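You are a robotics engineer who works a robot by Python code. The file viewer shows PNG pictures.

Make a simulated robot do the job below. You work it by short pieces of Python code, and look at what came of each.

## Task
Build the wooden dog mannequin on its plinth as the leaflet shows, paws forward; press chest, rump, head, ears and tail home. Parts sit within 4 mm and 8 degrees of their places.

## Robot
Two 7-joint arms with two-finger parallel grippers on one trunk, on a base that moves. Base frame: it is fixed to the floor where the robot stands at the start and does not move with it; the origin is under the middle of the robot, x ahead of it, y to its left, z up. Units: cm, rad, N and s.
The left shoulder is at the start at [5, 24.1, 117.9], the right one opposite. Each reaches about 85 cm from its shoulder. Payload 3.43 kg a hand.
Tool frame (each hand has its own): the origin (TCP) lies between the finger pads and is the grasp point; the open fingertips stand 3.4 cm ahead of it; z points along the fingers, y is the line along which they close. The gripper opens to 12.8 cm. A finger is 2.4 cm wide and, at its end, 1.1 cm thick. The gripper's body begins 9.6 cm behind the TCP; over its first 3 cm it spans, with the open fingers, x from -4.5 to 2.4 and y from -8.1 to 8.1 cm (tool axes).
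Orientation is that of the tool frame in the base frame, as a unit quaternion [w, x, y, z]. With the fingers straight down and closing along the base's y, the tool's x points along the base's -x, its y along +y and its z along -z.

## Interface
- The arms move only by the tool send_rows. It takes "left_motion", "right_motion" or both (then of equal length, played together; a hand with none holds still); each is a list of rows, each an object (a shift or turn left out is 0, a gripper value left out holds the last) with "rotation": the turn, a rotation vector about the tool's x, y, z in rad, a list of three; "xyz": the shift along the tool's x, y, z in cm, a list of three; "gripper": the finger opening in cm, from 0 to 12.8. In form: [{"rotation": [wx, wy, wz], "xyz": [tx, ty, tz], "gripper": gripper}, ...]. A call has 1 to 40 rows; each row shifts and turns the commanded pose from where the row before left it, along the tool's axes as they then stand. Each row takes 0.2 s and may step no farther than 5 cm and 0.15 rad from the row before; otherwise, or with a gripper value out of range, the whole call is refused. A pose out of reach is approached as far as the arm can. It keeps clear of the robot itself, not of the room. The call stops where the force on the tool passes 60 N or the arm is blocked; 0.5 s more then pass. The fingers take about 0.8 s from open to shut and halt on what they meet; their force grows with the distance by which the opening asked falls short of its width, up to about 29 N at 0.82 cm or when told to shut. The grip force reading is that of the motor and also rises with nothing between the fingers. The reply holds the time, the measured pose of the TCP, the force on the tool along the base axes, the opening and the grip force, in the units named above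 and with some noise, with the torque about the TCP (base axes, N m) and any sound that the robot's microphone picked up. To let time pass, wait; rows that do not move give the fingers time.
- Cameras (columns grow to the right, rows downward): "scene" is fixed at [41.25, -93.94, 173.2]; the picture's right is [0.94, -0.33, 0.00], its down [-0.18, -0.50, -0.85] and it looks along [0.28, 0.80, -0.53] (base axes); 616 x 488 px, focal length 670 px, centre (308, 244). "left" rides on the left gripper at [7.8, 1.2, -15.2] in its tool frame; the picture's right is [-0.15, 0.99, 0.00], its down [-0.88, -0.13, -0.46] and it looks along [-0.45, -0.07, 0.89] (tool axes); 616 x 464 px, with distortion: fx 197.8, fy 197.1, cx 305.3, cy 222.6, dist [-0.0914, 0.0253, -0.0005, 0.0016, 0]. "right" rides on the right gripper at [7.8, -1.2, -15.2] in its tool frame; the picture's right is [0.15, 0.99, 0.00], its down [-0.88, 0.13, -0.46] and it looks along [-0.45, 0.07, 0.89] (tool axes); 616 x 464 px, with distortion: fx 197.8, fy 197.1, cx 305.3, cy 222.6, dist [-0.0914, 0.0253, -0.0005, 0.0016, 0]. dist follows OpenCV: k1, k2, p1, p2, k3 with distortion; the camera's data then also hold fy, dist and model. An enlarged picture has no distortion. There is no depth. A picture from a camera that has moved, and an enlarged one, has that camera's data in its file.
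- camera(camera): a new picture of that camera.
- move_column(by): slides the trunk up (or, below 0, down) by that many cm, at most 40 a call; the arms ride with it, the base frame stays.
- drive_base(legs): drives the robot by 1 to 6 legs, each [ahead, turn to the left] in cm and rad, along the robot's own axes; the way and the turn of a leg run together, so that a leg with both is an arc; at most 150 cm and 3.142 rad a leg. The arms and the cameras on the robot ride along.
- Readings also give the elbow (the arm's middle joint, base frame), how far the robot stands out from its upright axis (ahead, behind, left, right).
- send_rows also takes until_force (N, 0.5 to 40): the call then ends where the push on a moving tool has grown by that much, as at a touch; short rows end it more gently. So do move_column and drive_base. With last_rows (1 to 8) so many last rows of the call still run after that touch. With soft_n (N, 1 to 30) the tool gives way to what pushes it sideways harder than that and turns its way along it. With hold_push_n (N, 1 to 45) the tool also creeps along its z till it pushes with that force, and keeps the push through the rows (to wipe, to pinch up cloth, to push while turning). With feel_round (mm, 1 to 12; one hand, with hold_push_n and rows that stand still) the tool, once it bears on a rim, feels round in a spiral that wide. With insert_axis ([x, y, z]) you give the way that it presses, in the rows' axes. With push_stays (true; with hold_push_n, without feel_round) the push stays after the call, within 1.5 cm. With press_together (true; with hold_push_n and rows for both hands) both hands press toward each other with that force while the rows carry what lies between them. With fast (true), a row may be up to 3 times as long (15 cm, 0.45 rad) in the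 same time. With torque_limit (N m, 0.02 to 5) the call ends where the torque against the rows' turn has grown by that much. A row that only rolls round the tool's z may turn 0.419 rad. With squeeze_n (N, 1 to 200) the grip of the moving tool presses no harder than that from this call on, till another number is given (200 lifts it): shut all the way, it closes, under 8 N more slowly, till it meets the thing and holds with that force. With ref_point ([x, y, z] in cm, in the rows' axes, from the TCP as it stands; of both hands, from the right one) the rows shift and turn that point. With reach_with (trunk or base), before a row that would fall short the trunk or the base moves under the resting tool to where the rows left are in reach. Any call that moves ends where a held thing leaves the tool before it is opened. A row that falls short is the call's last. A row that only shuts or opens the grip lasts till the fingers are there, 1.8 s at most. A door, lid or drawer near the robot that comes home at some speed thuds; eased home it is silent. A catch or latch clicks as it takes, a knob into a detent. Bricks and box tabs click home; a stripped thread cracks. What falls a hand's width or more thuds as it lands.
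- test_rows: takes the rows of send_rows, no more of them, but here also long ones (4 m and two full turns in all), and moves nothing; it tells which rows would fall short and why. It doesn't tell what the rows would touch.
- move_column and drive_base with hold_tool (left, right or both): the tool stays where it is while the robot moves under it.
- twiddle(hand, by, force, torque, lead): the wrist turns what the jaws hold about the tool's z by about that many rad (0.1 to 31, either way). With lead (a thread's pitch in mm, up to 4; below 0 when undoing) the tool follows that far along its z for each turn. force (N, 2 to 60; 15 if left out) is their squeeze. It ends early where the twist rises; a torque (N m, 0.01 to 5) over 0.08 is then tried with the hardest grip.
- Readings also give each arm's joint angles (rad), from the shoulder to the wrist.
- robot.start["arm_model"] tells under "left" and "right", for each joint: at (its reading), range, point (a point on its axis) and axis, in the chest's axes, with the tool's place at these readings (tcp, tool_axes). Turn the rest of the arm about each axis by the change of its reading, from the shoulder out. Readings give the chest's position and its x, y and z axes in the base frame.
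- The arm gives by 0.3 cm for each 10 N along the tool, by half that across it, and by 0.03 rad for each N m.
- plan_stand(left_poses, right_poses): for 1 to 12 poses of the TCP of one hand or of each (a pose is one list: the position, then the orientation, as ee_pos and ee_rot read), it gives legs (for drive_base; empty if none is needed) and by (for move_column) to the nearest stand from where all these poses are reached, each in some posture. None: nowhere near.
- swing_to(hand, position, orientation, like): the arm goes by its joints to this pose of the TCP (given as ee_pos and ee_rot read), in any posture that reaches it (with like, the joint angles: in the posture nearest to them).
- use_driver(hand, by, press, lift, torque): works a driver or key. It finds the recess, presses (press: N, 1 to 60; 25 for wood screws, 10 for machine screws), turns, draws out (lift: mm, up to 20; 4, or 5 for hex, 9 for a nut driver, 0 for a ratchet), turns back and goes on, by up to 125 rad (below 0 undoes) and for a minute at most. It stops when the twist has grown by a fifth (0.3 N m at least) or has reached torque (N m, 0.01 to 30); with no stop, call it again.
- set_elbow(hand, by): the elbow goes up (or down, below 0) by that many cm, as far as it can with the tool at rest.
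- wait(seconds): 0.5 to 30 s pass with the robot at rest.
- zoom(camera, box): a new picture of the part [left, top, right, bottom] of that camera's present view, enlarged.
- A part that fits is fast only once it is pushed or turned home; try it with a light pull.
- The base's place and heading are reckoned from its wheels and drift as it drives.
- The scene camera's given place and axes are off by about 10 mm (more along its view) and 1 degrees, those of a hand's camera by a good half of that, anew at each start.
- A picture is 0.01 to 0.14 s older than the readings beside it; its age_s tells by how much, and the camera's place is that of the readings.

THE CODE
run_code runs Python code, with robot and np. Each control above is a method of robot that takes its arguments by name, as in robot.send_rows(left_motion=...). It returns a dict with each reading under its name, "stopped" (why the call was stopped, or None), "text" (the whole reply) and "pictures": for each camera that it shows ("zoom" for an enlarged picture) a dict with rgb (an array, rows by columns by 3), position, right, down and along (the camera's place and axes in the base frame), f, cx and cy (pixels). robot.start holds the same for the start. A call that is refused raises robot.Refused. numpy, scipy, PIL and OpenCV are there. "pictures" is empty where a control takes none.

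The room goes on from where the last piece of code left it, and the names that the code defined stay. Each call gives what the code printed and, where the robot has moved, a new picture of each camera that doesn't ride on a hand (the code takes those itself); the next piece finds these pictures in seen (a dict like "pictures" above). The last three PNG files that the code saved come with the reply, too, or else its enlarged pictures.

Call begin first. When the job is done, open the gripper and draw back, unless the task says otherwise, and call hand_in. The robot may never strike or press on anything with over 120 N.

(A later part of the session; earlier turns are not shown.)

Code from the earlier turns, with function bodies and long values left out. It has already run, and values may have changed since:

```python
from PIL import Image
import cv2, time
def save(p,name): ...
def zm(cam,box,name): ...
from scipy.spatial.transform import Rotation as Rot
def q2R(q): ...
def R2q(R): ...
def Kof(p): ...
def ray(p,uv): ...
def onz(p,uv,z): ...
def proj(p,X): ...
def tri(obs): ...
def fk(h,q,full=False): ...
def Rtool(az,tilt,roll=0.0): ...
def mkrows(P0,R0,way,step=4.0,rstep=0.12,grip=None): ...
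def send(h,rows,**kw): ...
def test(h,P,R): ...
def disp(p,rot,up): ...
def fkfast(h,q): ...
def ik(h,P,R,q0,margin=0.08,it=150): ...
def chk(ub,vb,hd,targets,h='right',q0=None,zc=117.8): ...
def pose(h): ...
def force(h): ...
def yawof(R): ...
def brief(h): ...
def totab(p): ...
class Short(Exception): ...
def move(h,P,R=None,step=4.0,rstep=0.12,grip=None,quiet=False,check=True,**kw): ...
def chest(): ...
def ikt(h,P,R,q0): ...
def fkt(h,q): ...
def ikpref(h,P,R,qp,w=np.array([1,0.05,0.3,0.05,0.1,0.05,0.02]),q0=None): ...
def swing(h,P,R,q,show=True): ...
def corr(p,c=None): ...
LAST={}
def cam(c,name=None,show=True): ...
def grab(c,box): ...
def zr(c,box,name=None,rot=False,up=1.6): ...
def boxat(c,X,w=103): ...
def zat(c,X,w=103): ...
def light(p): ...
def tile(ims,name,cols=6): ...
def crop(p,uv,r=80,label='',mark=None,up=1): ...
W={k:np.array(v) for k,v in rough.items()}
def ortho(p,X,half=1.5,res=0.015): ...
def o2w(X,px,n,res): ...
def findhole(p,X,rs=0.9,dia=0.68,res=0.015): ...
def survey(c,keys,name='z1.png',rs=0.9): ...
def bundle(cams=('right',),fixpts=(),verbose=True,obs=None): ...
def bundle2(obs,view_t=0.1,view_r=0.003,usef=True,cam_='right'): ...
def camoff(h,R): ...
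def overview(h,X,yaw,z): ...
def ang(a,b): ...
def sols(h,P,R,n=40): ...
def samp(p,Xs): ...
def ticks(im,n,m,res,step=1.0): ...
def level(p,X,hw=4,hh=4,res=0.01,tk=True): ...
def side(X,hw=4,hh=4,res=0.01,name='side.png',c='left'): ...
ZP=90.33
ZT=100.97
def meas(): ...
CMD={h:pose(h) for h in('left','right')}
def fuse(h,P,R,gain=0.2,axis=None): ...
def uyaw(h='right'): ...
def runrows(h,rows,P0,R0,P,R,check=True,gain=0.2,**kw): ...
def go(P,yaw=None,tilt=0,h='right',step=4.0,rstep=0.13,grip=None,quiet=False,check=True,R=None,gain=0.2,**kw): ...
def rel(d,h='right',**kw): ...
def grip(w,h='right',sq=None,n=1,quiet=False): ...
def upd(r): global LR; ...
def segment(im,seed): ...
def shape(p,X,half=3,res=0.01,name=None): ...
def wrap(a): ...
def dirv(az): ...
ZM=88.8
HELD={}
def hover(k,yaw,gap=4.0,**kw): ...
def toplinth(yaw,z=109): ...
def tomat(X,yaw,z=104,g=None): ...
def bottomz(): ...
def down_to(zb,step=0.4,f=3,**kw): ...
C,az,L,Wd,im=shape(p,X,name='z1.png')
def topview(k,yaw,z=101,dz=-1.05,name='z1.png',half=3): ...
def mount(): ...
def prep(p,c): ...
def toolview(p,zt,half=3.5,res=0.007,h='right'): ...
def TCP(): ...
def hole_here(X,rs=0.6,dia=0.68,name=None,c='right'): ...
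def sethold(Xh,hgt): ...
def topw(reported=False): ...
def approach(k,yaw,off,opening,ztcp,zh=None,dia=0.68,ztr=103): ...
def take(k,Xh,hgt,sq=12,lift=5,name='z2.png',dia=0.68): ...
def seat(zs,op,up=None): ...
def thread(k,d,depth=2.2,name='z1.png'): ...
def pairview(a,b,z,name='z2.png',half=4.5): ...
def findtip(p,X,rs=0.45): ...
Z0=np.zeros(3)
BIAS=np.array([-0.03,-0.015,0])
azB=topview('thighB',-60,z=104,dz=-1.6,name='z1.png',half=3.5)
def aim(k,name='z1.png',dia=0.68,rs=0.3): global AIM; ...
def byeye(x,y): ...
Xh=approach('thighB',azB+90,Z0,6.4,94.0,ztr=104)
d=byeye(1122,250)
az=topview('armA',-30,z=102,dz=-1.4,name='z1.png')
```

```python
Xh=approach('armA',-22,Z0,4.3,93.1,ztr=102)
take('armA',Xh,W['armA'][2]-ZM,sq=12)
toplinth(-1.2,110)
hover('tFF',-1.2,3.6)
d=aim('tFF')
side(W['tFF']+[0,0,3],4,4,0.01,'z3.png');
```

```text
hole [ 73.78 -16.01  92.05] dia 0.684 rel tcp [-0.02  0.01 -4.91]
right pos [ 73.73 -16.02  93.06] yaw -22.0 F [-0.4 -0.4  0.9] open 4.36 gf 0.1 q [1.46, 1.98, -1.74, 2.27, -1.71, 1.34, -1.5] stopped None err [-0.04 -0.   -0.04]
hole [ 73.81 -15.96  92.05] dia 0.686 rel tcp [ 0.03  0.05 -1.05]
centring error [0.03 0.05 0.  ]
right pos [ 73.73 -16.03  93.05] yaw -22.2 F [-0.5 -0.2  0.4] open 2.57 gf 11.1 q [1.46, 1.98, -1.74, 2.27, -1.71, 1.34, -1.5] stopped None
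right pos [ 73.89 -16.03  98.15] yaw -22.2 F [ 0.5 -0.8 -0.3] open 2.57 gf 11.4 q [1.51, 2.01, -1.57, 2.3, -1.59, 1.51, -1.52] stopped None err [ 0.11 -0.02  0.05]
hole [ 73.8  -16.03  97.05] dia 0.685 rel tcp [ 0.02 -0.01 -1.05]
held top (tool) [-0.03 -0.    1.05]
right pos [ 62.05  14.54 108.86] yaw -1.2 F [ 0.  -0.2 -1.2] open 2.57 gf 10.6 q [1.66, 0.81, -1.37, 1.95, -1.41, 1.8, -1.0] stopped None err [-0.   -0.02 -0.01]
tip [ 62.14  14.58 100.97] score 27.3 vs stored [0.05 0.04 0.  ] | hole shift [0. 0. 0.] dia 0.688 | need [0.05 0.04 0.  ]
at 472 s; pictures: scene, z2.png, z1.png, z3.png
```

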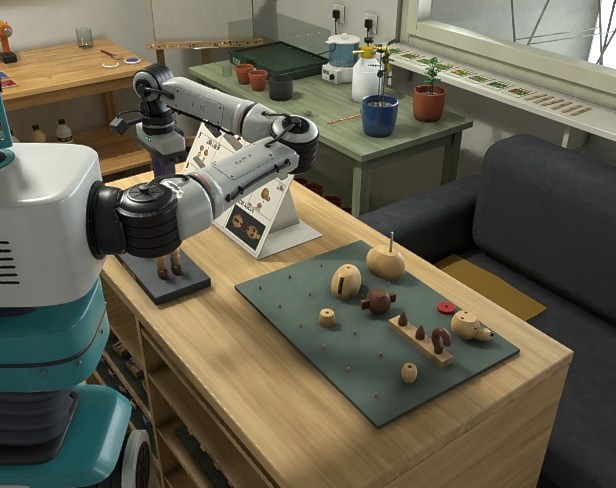

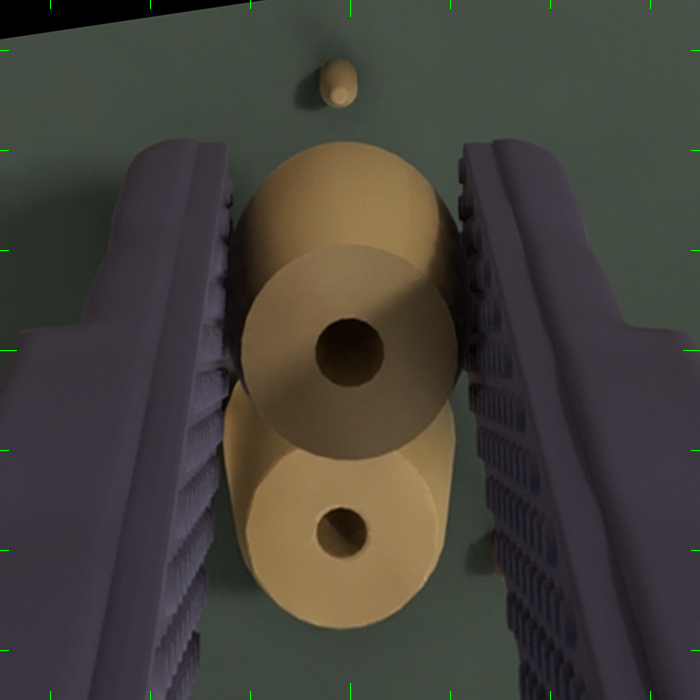

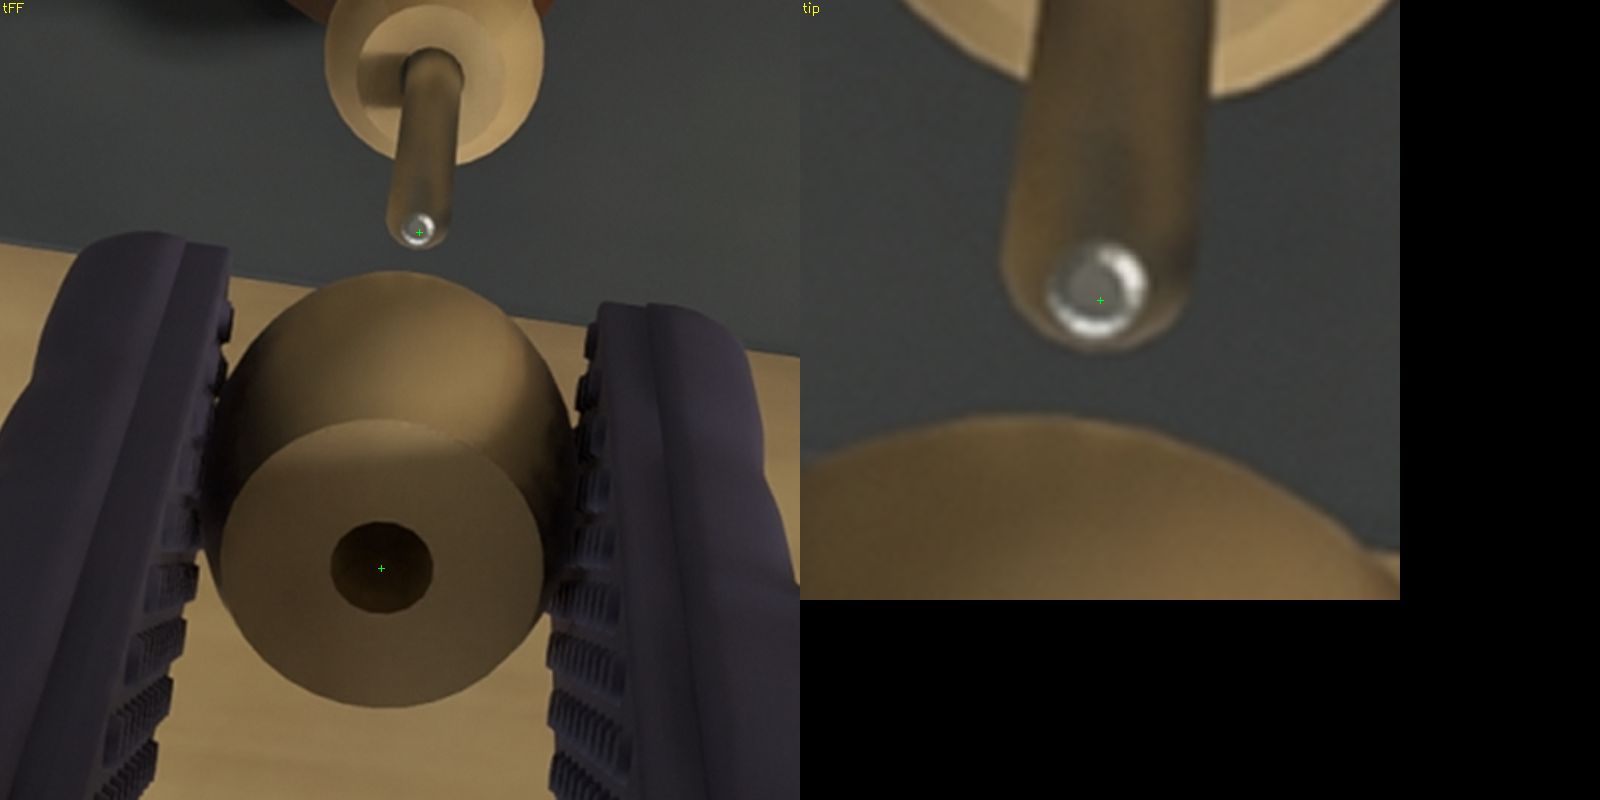

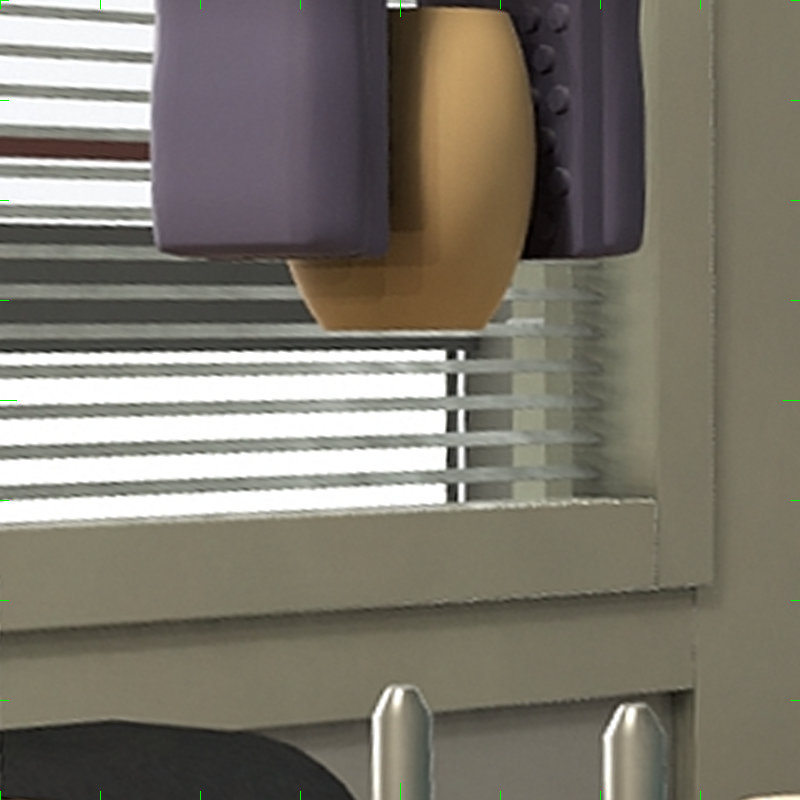

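```python
assert thread('tFF',d+BIAS,name=None)
seat(ZP+1.63+4.43,4.0)
tomat([80,-38],-60,z=104,g=4.4)
Xh=approach('armB',-60,Z0,4.3,93.1,ztr=104)
take('armB',Xh,W['armB'][2]-ZM,sq=12)
toplinth(-1.2,110)
hover('tFN',-1.2,3.6)
d=aim('tFN')
side(W['tFN']+[0,0,1],5,5,0.0125,'z3.png');
```

```text
right pos [ 62.15  14.55 103.01] yaw -1.1 F [-0.2 -0.2 -0.1] open 2.57 gf 10.5 q [1.55, 0.83, -1.43, 1.99, -1.53, 1.7, -1.01] stopped None err [ 0.07 -0.03 -0.06]
bottom 98.77 tip 100.97 [0.0, -0.01, 0.0]
right pos [ 62.05  14.75 100.55] yaw -1.1 F [0.8 0.2 0.4] open 2.57 gf 11.1 q [1.5, 0.83, -1.45, 2.0, -1.58, 1.66, -1.01] stopped None err [-0.03  0.17 -0.04]
bottom 96.29 seat 96.39
right pos [ 62.06  14.74 100.55] yaw -1.1 F [1.2 0.1 0.3] open 3.95 gf 0.1 q [1.5, 0.83, -1.45, 2.0, -1.58, 1.65, -1.01] stopped None
hole [ 80.54 -39.76  92.02] dia 0.686 rel tcp [ 0.04 -0.22 -4.87]
right pos [ 80.56 -39.62  93.27] yaw -59.9 F [ 0.4 -0.8  0.2] open 4.24 gf 0.0 q [1.63, 2.37, -1.76, 1.75, -1.64, 1.43, -1.75] stopped None err [0.02 0.14 0.17]
hole [ 80.48 -39.69  92.02] dia 0.683 rel tcp [-0.06  0.08 -1.08]
centring error [-0.06  0.08  0.  ]
right pos [ 80.67 -39.62  93.1 ] yaw -60.0 F [-1.2  1.2  0.4] open 2.57 gf 10.7 q [1.63, 2.37, -1.76, 1.75, -1.64, 1.43, -1.74] stopped None
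right pos [ 80.55 -39.69  98.16] yaw -60.0 F [ 0.1 -0.3 -0.9] open 2.57 gf 10.7 q [1.56, 2.38, -1.6, 1.77, -1.57, 1.53, -1.74] stopped None err [0.01 0.07 0.06]
hole [ 80.51 -39.72  97.02] dia 0.683 rel tcp [-0.03  0.04 -1.08]
held top (tool) [ 0.06 -0.01  1.08]
right pos [ 58.85  14.72 108.74] yaw -1.1 F [-0.3 -0.1 -0.1] open 2.57 gf 10.5 q [1.68, 0.75, -1.38, 2.0, -1.38, 1.78, -0.9] stopped None err [-0.1   0.09 -0.13]
tip [ 59.    14.59 100.97] score 29.4 vs stored [ 0.11 -0.03  0.  ] | hole shift [-0.  0.  0.] dia 0.682 | need [ 0.14 -0.05  0.  ]
at 502 s; pictures: scene, z2.png, z1.png, z3.png
```

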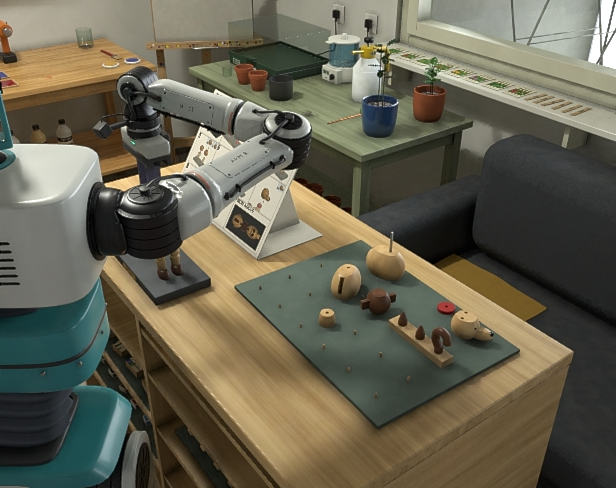

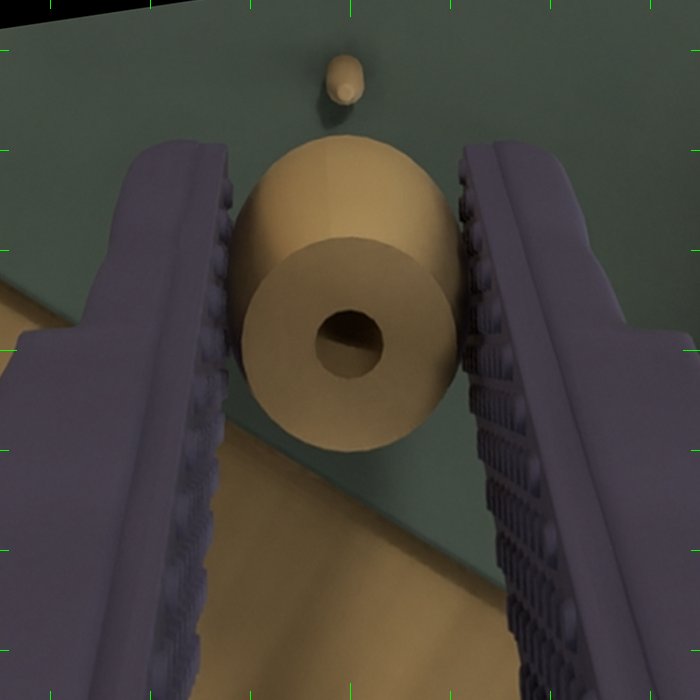

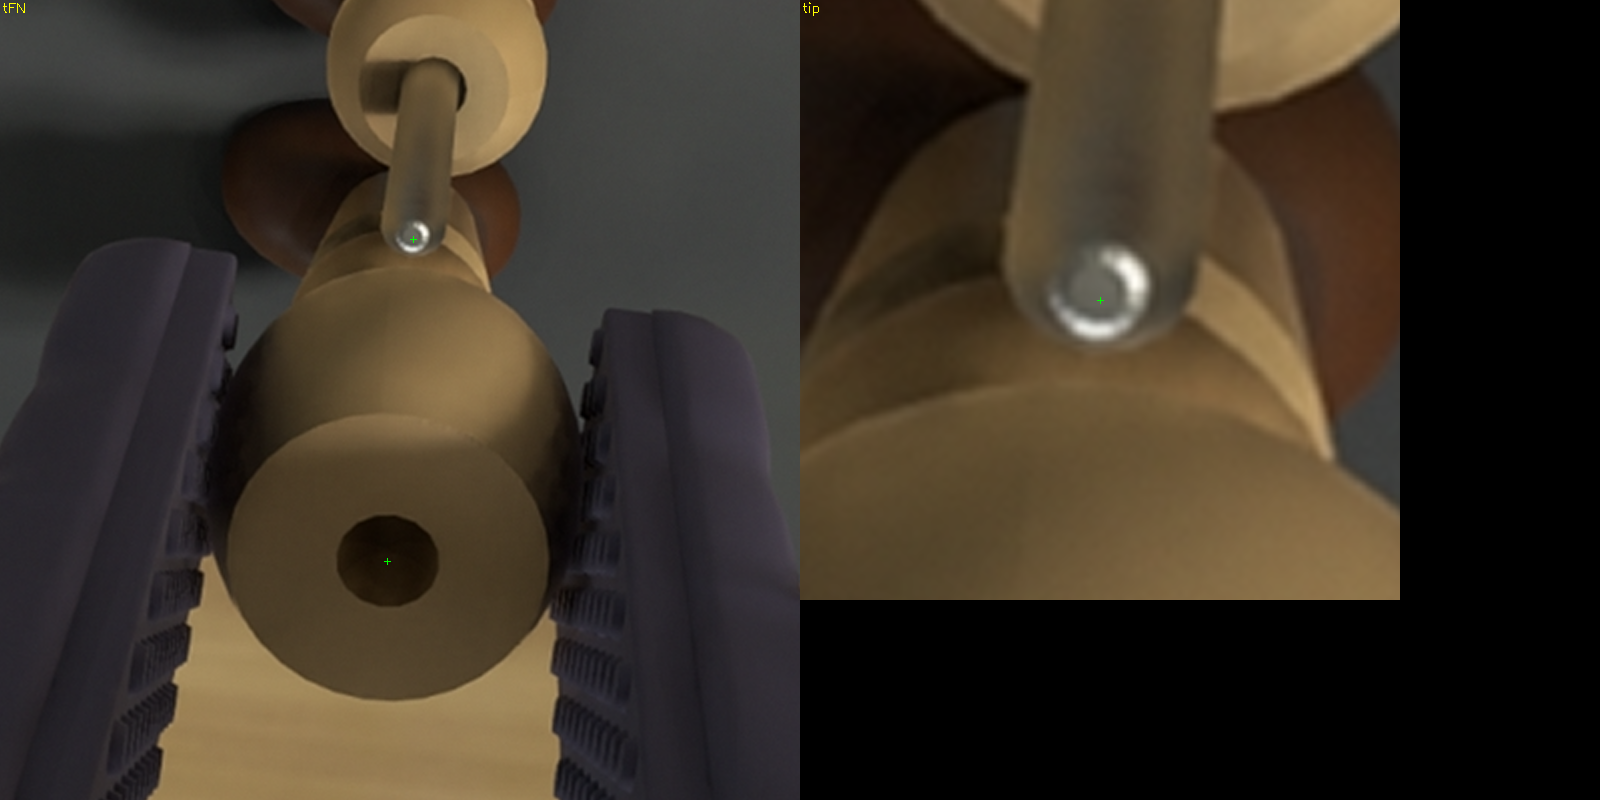

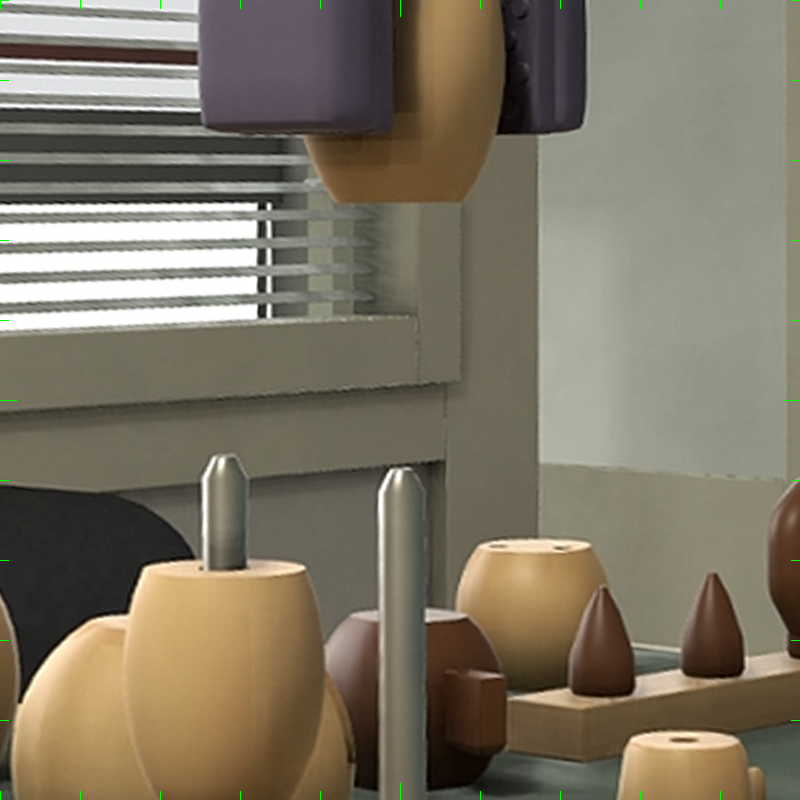

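```python
assert thread('tFN',[0.09,-0.06],name=None)
seat(ZP+1.63+4.43,4.0)
side([60.6,21.5,96],10,7,0.02,'z3.png')
W['rumpC']=np.array([89.4,-11.3,94.04]);W['chestC']=np.array([100.3,-11.2,94.9])
tomat([85,-12],-150,z=106,g=8)
go(overview('right',W['rumpC'],-150,105)[0],-150)
cam('right',show=False);pR=zat('right',W['rumpC'],110);bR=findhole(pR,W['rump'],0.6,0.66);print(bR)
C,az,L,Wd,im=shape(pR,[89.4,-11.3,90.8],half=5,res=0.0125,name='z1.png');print(C,az,L,Wd,pR['position'])
go(overview('right',W['chestC'],-165,106)[0],-165)
cam('right',show=False);pC=zat('right',W['chestC'],110)
C,az,L,Wd,im=shape(pC,[100.3,-11.2,91.6],half=5,res=0.0125,name='z2.png');print(C,az,L,Wd,pC['position'])
```

```text
right pos [ 58.98  14.63 104.07] yaw -1.1 F [-0.7  1.4 -1.1] open 2.57 gf 10.5 q [1.58, 0.78, -1.43, 2.04, -1.49, 1.7, -0.9] stopped stopped in row 9 (right hand): the force on the tool changed by as much as was asked err [-0.04  0.05  1.  ]
bottom 99.77 tip 100.97 [0.0, 0.0, -0.04]
Traceback (most recent call last):
  File "code79", line 2, in <module>
    assert thread('tFN',[0.09,-0.06],name=None)
           ~~~~~~^^^^^^^^^^^^^^^^^^^^^^^^^^^^^^
AssertionError
at 505 s; pictures: scene
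```

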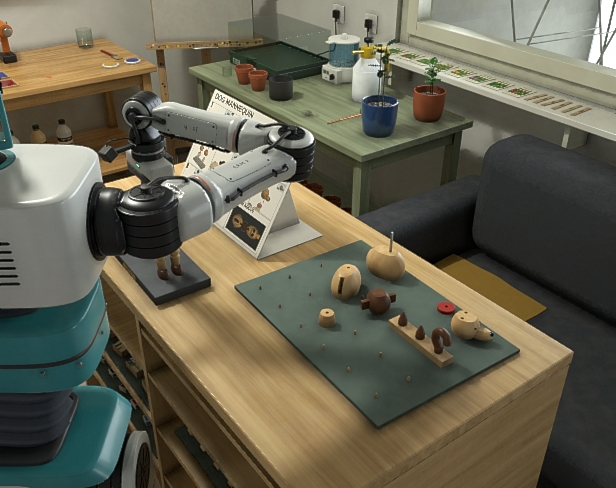

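```python
rel([-0.04,0.05,-0.3],step=0.2,until_force=5)
seat(ZP+1.63+4.43,4.0)
side([60.6,21.5,96],10,7,0.02,'z3.png')
W['rumpC']=np.array([89.4,-11.3,94.04]);W['chestC']=np.array([100.3,-11.2,94.9])
tomat([85,-12],-150,z=106,g=8)
go(overview('right',W['rumpC'],-150,105)[0],-150)
cam('right',show=False);pR=zat('right',W['rumpC'],110);bR=findhole(pR,W['rump'],0.6,0.66);print(bR)
C,az,L,Wd,im=shape(pR,[89.4,-11.3,90.8],half=5,res=0.0125,name='z1.png');print(C,az,L,Wd,pR['position'])
go(overview('right',W['chestC'],-165,106)[0],-165)
cam('right',show=False);pC=zat('right',W['chestC'],110)
C,az,L,Wd,im=shape(pC,[100.3,-11.2,91.6],half=5,res=0.0125,name='z2.png');print(C,az,L,Wd,pC['position'])
```

```text
right pos [ 58.98  14.65 104.03] yaw -1.1 F [-0.9 -1.1  2.9] open 2.57 gf 10.6 q [1.58, 0.78, -1.43, 2.04, -1.49, 1.7, -0.91] stopped None err [0.01 0.02 0.26]
right pos [ 59.04  14.71 100.66] yaw -1.2 F [-0.9 -0.3  0.1] open 2.57 gf 11.0 q [1.52, 0.78, -1.46, 2.05, -1.57, 1.65, -0.91] stopped stopped in row 5 (right hand): the force on the tool changed by as much as was asked err [0.07 0.08 0.07]
bottom 96.36 seat 96.39
right pos [ 59.28  14.75 100.81] yaw -1.2 F [-0.   0.9 -0.7] open 3.92 gf 0.0 q [1.52, 0.78, -1.46, 2.05, -1.57, 1.65, -0.91] stopped None
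right pos [ 82.6  -15.47 105.09] yaw -150.2 F [-0.2 -0.4 -0.6] open 7.96 gf 0.0 q [1.48, 1.84, -1.3, 1.94, -1.48, 1.73, 0.54] stopped None err [-0.05  0.1   0.09]
(array([306.675, 205.374]), array([ 89.902, -10.851,  94.039]), np.float64(0.6531603211601721), np.float64(0.0016849204657879077))
[ 89.059 -11.365  90.8  ] -148.60287679151557 8.380800318397556 5.860991069641511 [ 89.38 -11.28 119.85]
right pos [ 92.66 -13.59 105.95] yaw -164.9 F [ 0.3  0.4 -0.6] open 7.96 gf 0.1 q [1.45, 1.57, -1.23, 1.45, -1.59, 1.79, 0.57] stopped None err [-0.02 -0.01 -0.05]
[100.231 -11.313  91.6  ] -73.6278543192217 9.234453384870983 5.859905782082324 [100.307 -11.206 120.812]
at 520 s; pictures: scene, z3.png, z1.png, z2.png
```

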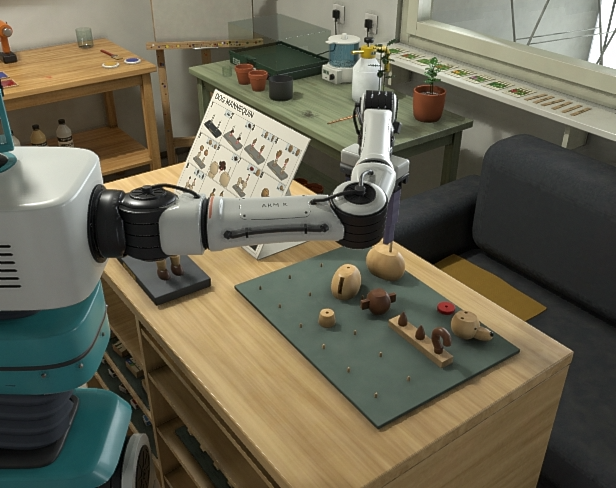

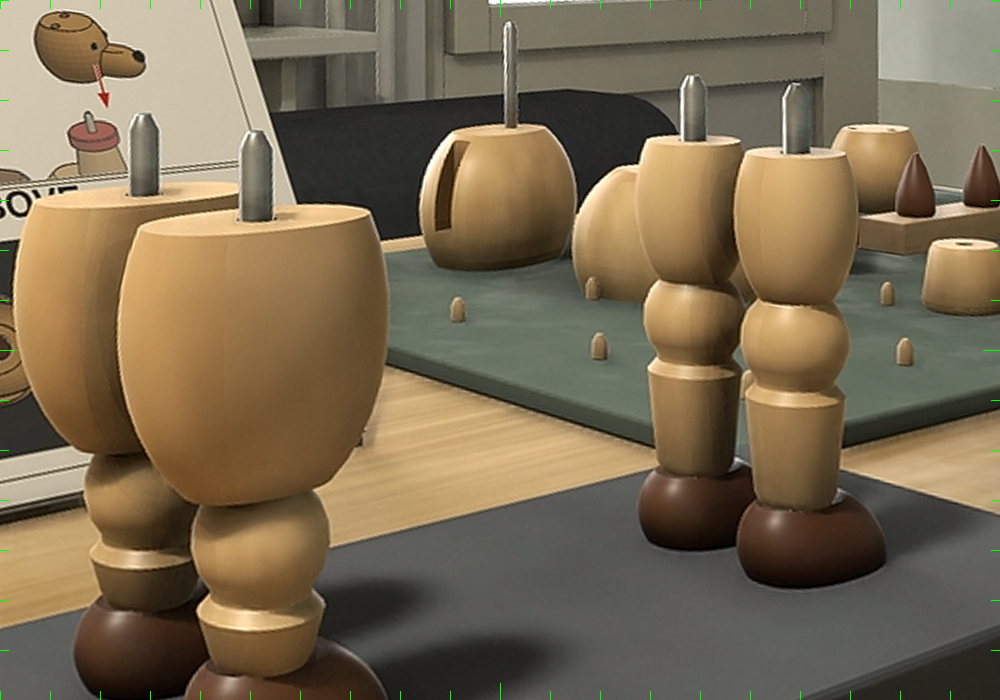

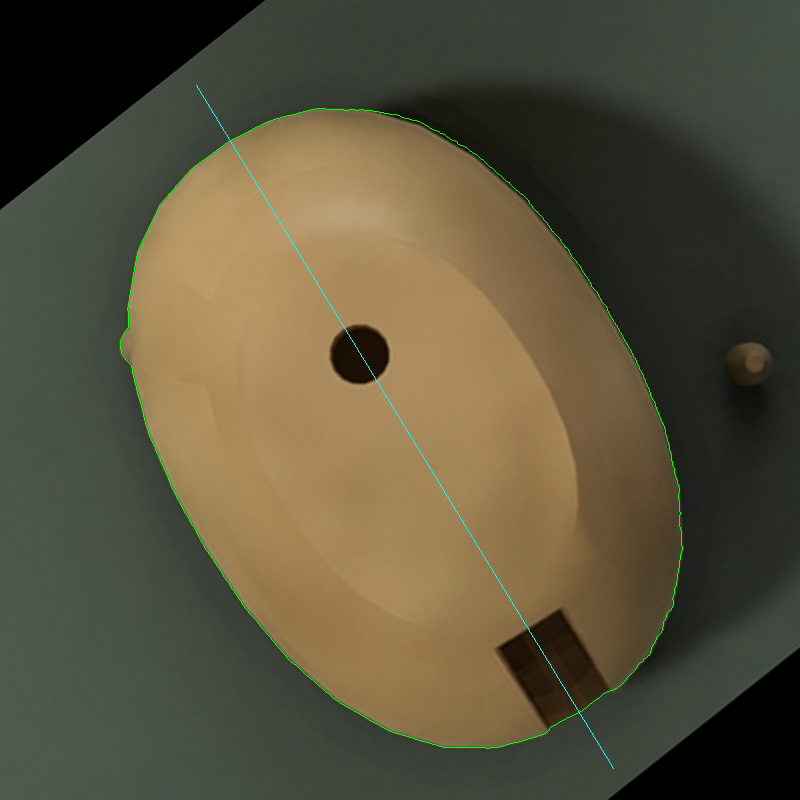

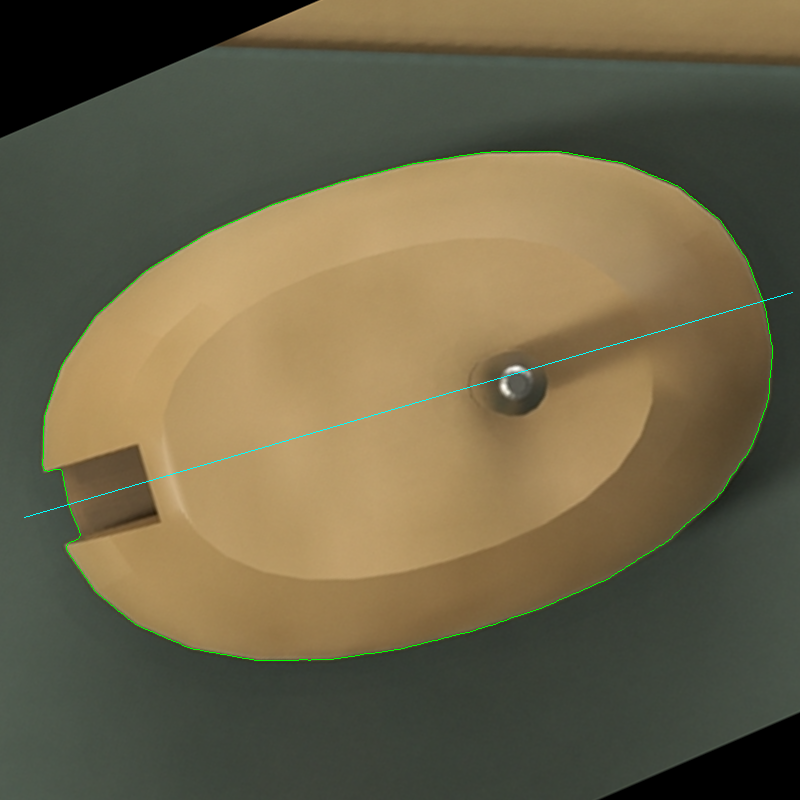

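```python
azR=-148.6
go([88,-11.5,105],azR,quiet=True)
Xh=approach('rump',azR,0.9*dirv(azR),7.4,ZM+0.95+3.4,zh=99.5,dia=0.66,ztr=104)
take('rump',Xh,W['rump'][2]-ZM,sq=22,lift=9,dia=0.66)
pr=cam('right',show=False);p=zat('right',[89.06,-11.37,ZM],110);Image.fromarray(ticks(ortho(p,[89.06,-11.37,ZM],5,0.0125),800,800,0.0125)).save('z1.png')
zr('scene',[300,230,400,309],'z3.png');
```

```text
hole [ 89.79 -10.79  94.04] dia 0.663 rel tcp [ 0.76  0.58 -5.44]
right pos [ 89.05 -11.25  93.11] yaw -148.9 F [ 0.4 -0.7  0.3] open 7.34 gf 0.1 q [1.21, 1.6, -1.4, 1.63, -1.57, 1.38, 0.44] stopped None err [ 0.03  0.01 -0.04]
hole [ 89.81 -10.85  94.04] dia 0.668 rel tcp [0.79 0.41 0.89]
centring error [ 0.02 -0.06  0.  ]
right pos [ 89.07 -11.27  93.11] yaw -148.9 F [-0.2  0.2 -0.1] open 5.72 gf 19.6 q [1.2, 1.6, -1.4, 1.63, -1.57, 1.38, 0.44] stopped None
right pos [ 89.05 -11.27 102.06] yaw -148.9 F [-0.5  0.4 -1.2] open 5.72 gf 20.1 q [1.31, 1.61, -1.22, 1.64, -1.55, 1.66, 0.44] stopped None err [ 0.03 -0.01 -0.09]
hole [ 89.75 -10.8  103.04] dia 0.666 rel tcp [0.73 0.46 0.89]
held top (tool) [ 0.86 -0.01 -0.89]
at 530 s; pictures: scene, z2.png, z1.png, z3.png
```

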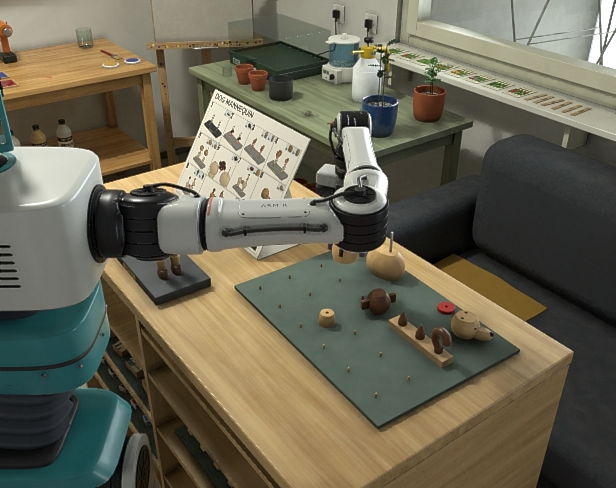

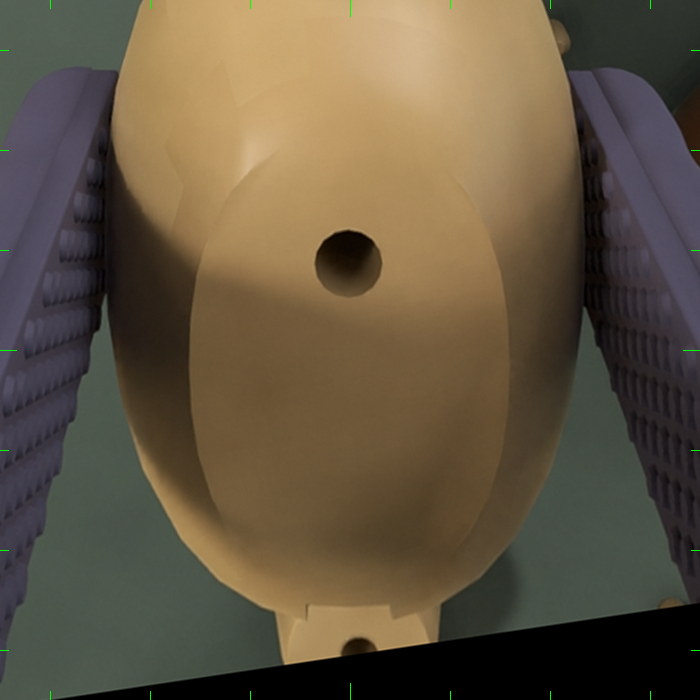

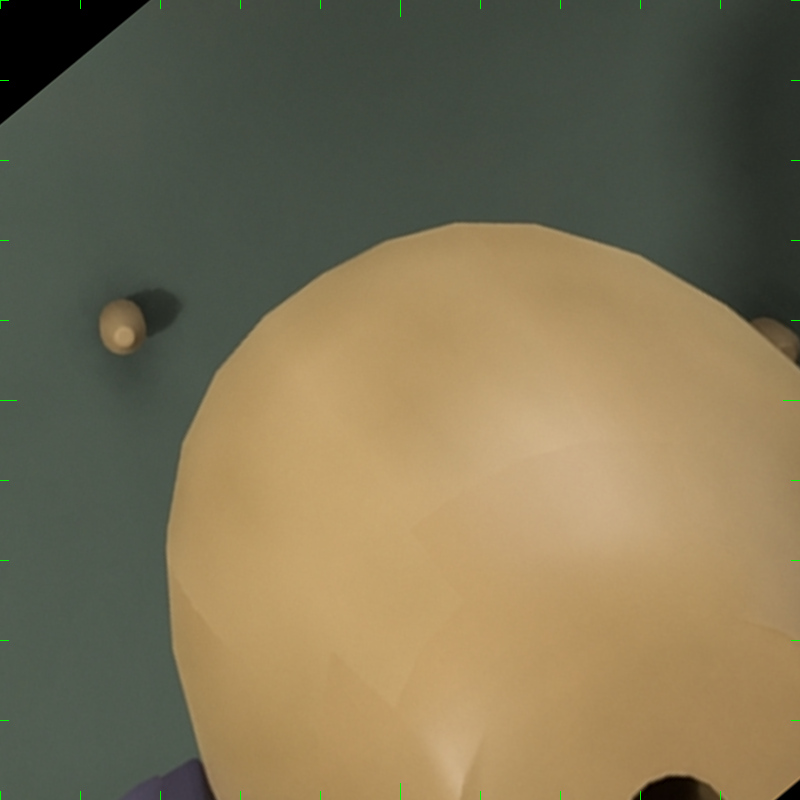

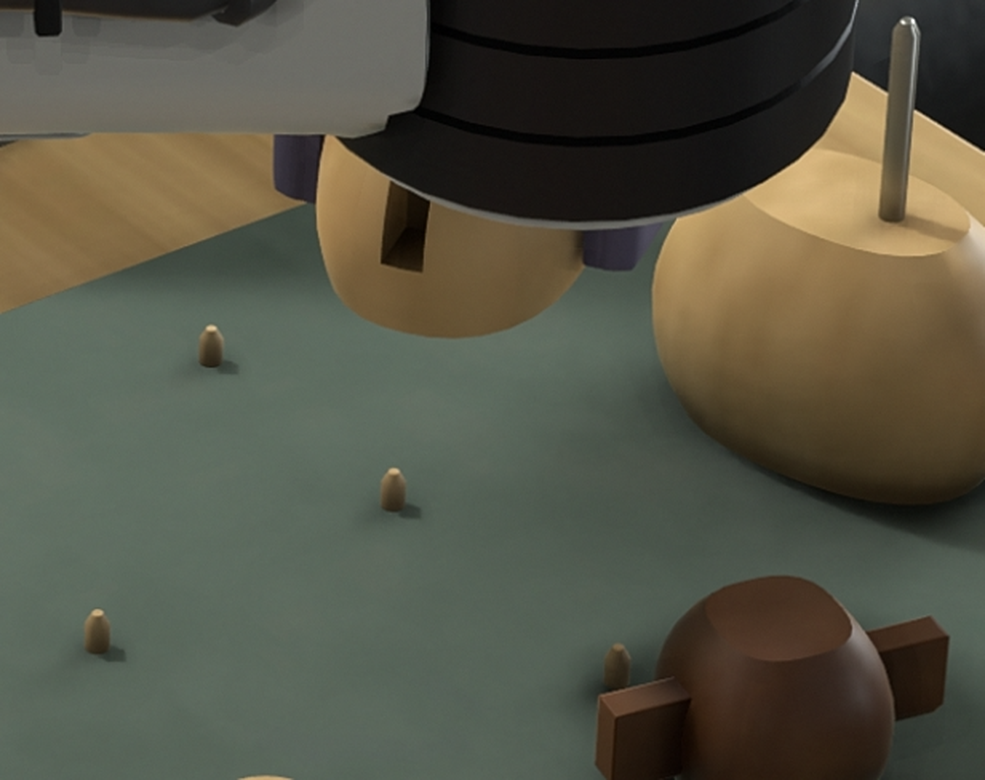

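```python
toplinth(-130,111)
go([57,24,114],-130,quiet=True)
def tipped(yaw,az,t):
    ax=np.cross([0,0,-1],dirv(az));return Rot.from_rotvec(ax*np.radians(t)).as_matrix()@Rtool(yaw,0)
Rt=tipped(-130,140,50);print(Rt[:,2])
go([54,27,112],R=Rt,rstep=0.1)
def underview(zt,half=4.8,res=0.01,name='z1.png'):
    P,R=CMD['right'];cam('left',show=False);p=zat('left',P+R[:,2]*zt,110)
    im=toolview(p,zt,half,res);Image.fromarray(im).save(name);return p
ZB=HELD['top'][2]+HELD['h'];print(ZB)
pU=underview(ZB);save(disp(pU,False,1.5),'z2.png')
```

```text
[-0.587  0.492 -0.643]
right pos [ 54.1   26.97 111.89] yaw -130.2 F [-0.  -0.4 -1.6] open 5.72 gf 19.7 q [1.4, 0.85, -1.22, 1.84, -1.16, 1.07, 0.98] stopped None err [ 0.1  -0.03 -0.11]
4.349214040750678
at 537 s; pictures: scene, z1.png, z2.png
```

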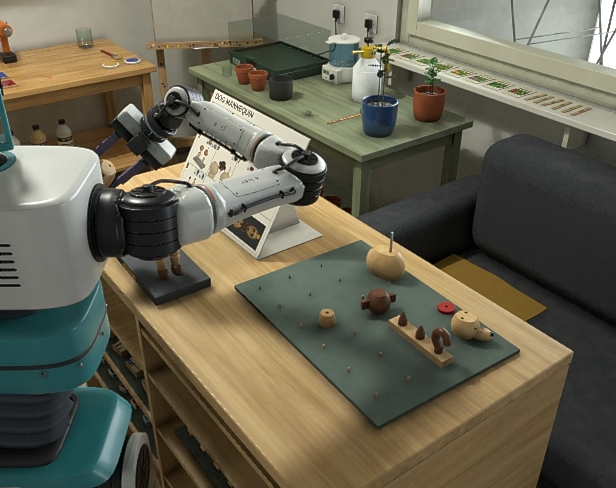

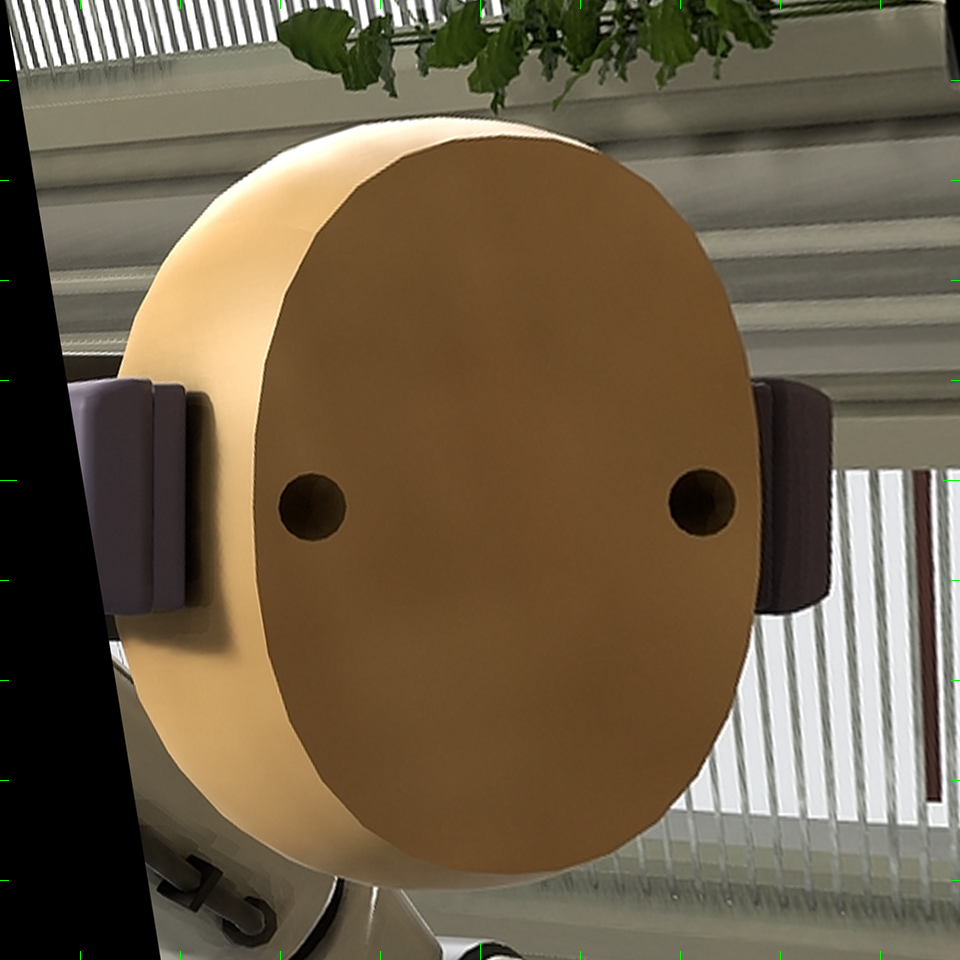

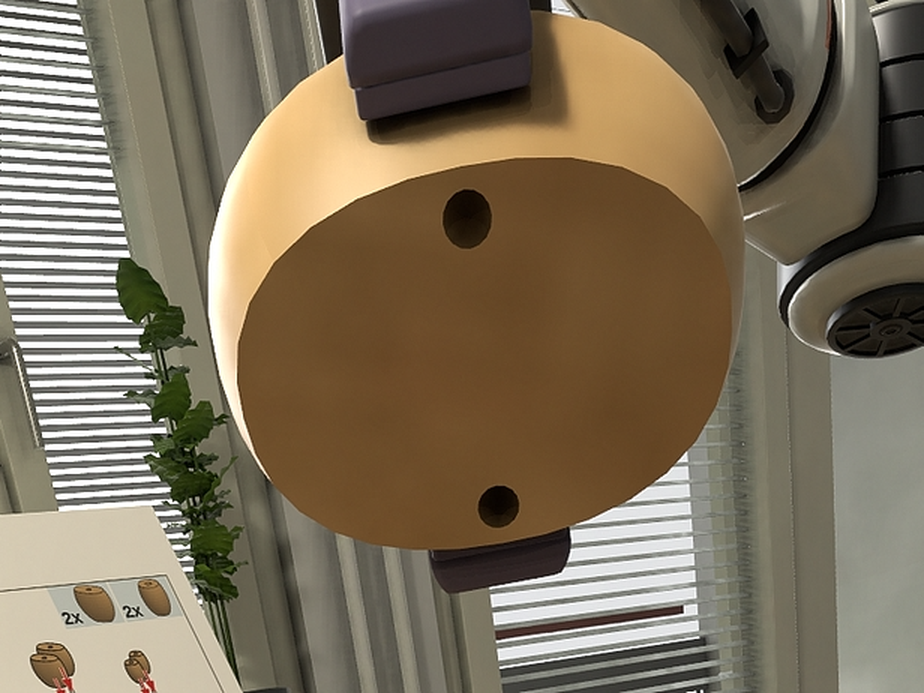

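```python
go([57,24,114],R=Rtool(-130,0),rstep=0.1,quiet=True)
YR=-91.9
HELD['bot']=np.array([-0.11,0,ZB])
def botw(): P,R=CMD['right'];return P+R@HELD['bot']
MR_=(W['tRF']+W['tRN'])/2
go(MR_+[0,-4.5,2.2]-Rtool(YR,0)@HELD['bot'],YR)
def sight(keys,name='z1.png',X=None,w=110):
    cam('right',show=False);X=np.mean([W[k] for k in keys],0);p=zat('right',X,w)
    im=ticks(ortho(p,X,3,0.006),1000,1000,0.006);out=[]
    for k in keys:
        t=findtip(p,W[k],0.3);out.append(t[1]);print(k,t[1].round(2),'score %.1f'%t[2],(t[1]-W[k]).round(2))
        c=(499.5-(t[1][1]-X[1])/0.006,499.5-(t[1][0]-X[0])/0.006);cv2.drawMarker(im,(int(c[0]),int(c[1])),(0,255,0),cv2.MARKER_CROSS,9,1)
    Image.fromarray(im).save(name);print('centre of patch',X);return out
tp=sight(['tRF','tRN'])
Xh,p=hole_here(topw(),dia=0.66);print(CMD['right'][1].T@(Xh-TCP()))
```

```text
right pos [ 60.7   24.18 107.49] yaw -92.0 F [ 0.5  0.4 -0.6] open 5.72 gf 20.2 q [1.72, 0.52, -1.51, 1.6, -1.44, 1.7, 0.51] stopped None err [-0.08  0.   -0.03]
tRF [ 62.77  28.62 100.97] score 25.0 [-0.   0.1  0. ]
tRN [ 58.74  28.69 100.97] score 27.9 [-0.03  0.08  0.  ]
centre of patch [ 60.774  28.571 100.97 ]
hole [ 60.78  25.05 108.4 ] dia 0.666 rel tcp [0.02 0.86 0.89]
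[ 0.866 -0.011 -0.889]
at 540 s; pictures: scene, z1.png
```

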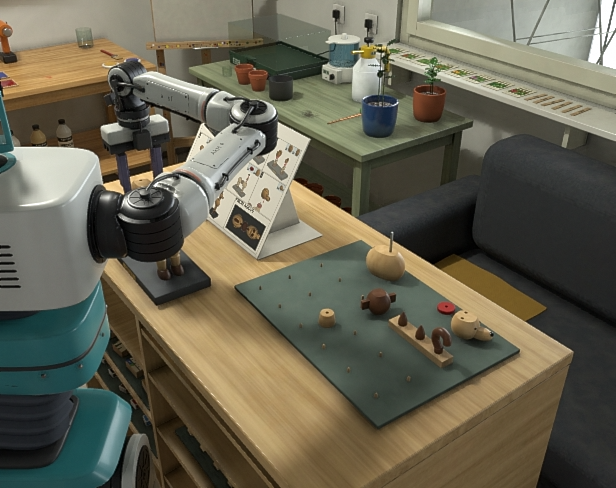

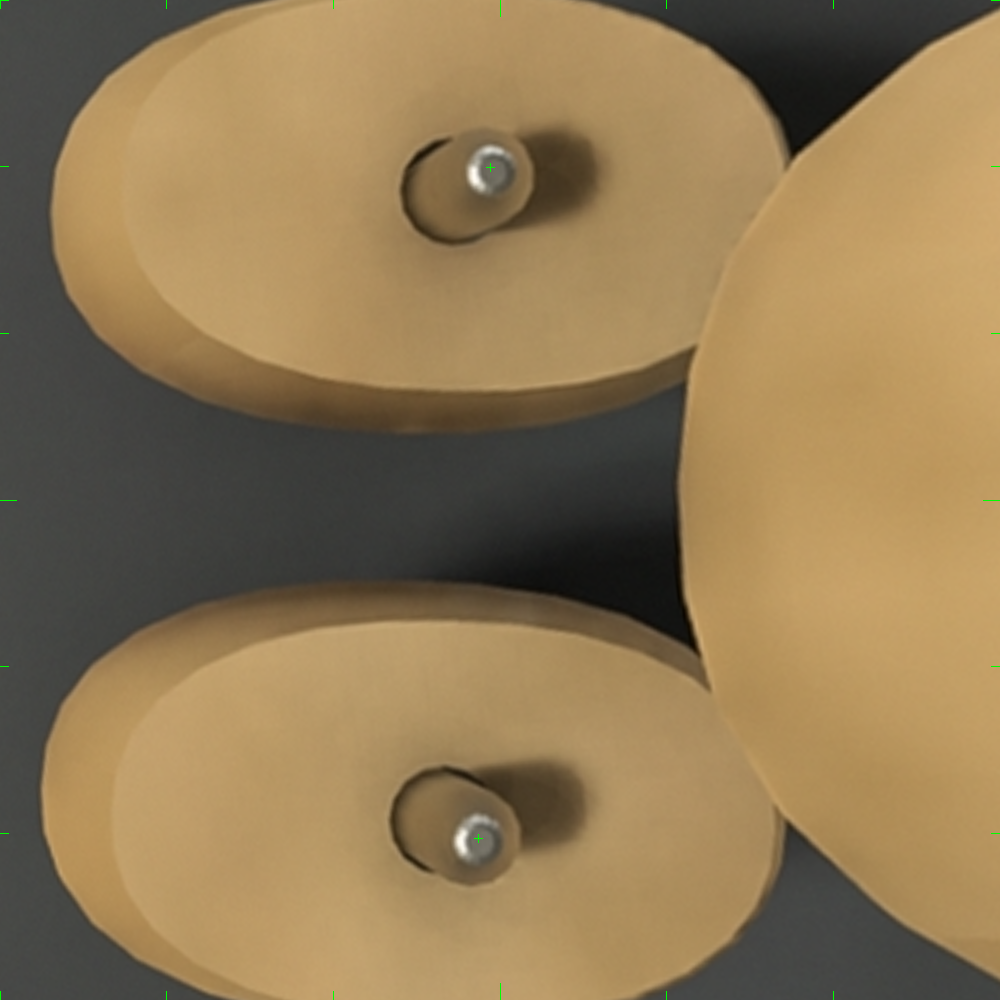

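```python
tgt=np.array([60.73,28.645,ZT])
go([43,35,94],h='left',R=Rtool(-25,110,180))
rel(tgt+[0,0,0.7]-botw(),step=2)
side(tgt+[0,0,0.5],4.5,2.5,0.007,'z1.png');print(LAST['left']['position'])
```

```text
left pos [42.91 34.95 94.19] yaw 155.4 F [-0.1  0.   0.1] open 12.8 gf 0.1 q [0.32, 0.5, -0.62, 1.22, -0.43, 1.22, -2.06] stopped None err [-0.09 -0.05  0.19]
right pos [ 60.82  28.69 105.9 ] yaw -92.0 F [-0.  -0.4 -1.6] open 5.72 gf 19.9 q [1.7, 0.39, -1.53, 1.39, -1.47, 1.68, 0.42] stopped None err [ 0.09 -0.06 -0.12]
[27.104 41.045 96.174]
at 543 s; pictures: scene, z1.png
```

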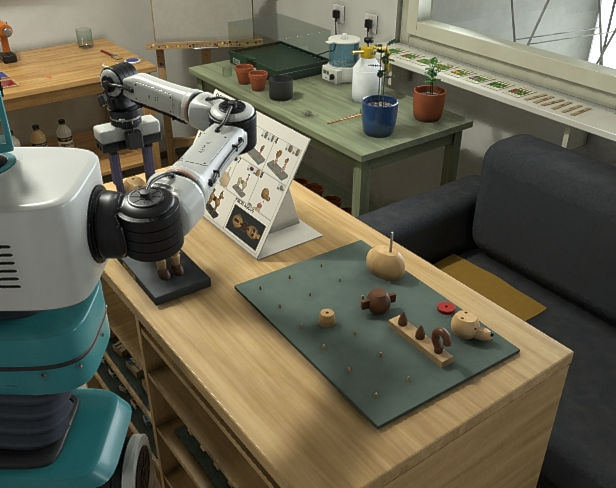

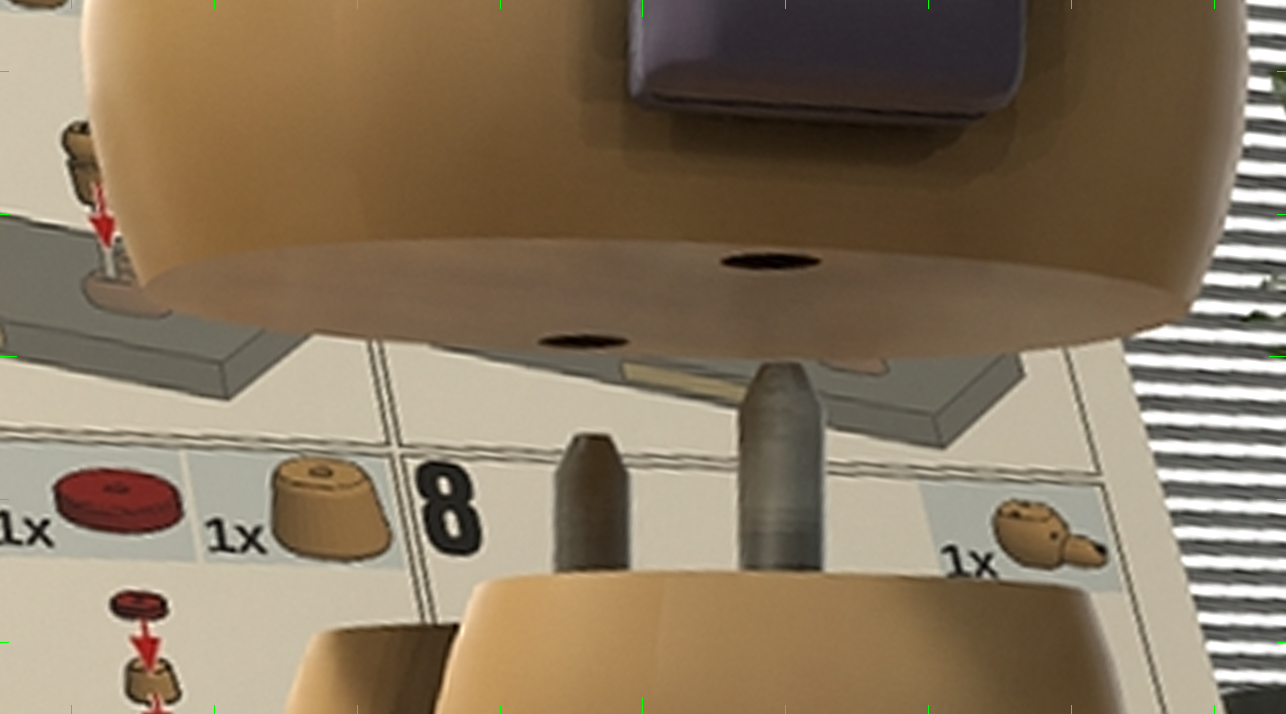

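```python
rel([-0.025,-0.065,-0.35],step=0.3,quiet=True)
side(tgt+[0,0,0.2],4.5,2,0.007,'z1.png')
r=rel([0,0,99.55-botw()[2]],step=0.15,until_force=4)
print('bottom',botw(),LR['right_moment'])
side(tgt+[0,0,0.2],4.5,2,0.007,'z2.png');
```

```text
right pos [ 60.76  28.71 103.91] yaw -92.0 F [-0.2 -0.3 -0.8] open 5.72 gf 20.2 q [1.66, 0.4, -1.55, 1.41, -1.5, 1.64, 0.43] stopped None err [0.05 0.02 0.01]
bottom [60.705 28.58  99.55 ] [0.05, 0.03, 0.03]
at 547 s; pictures: scene, z1.png, z2.png
```

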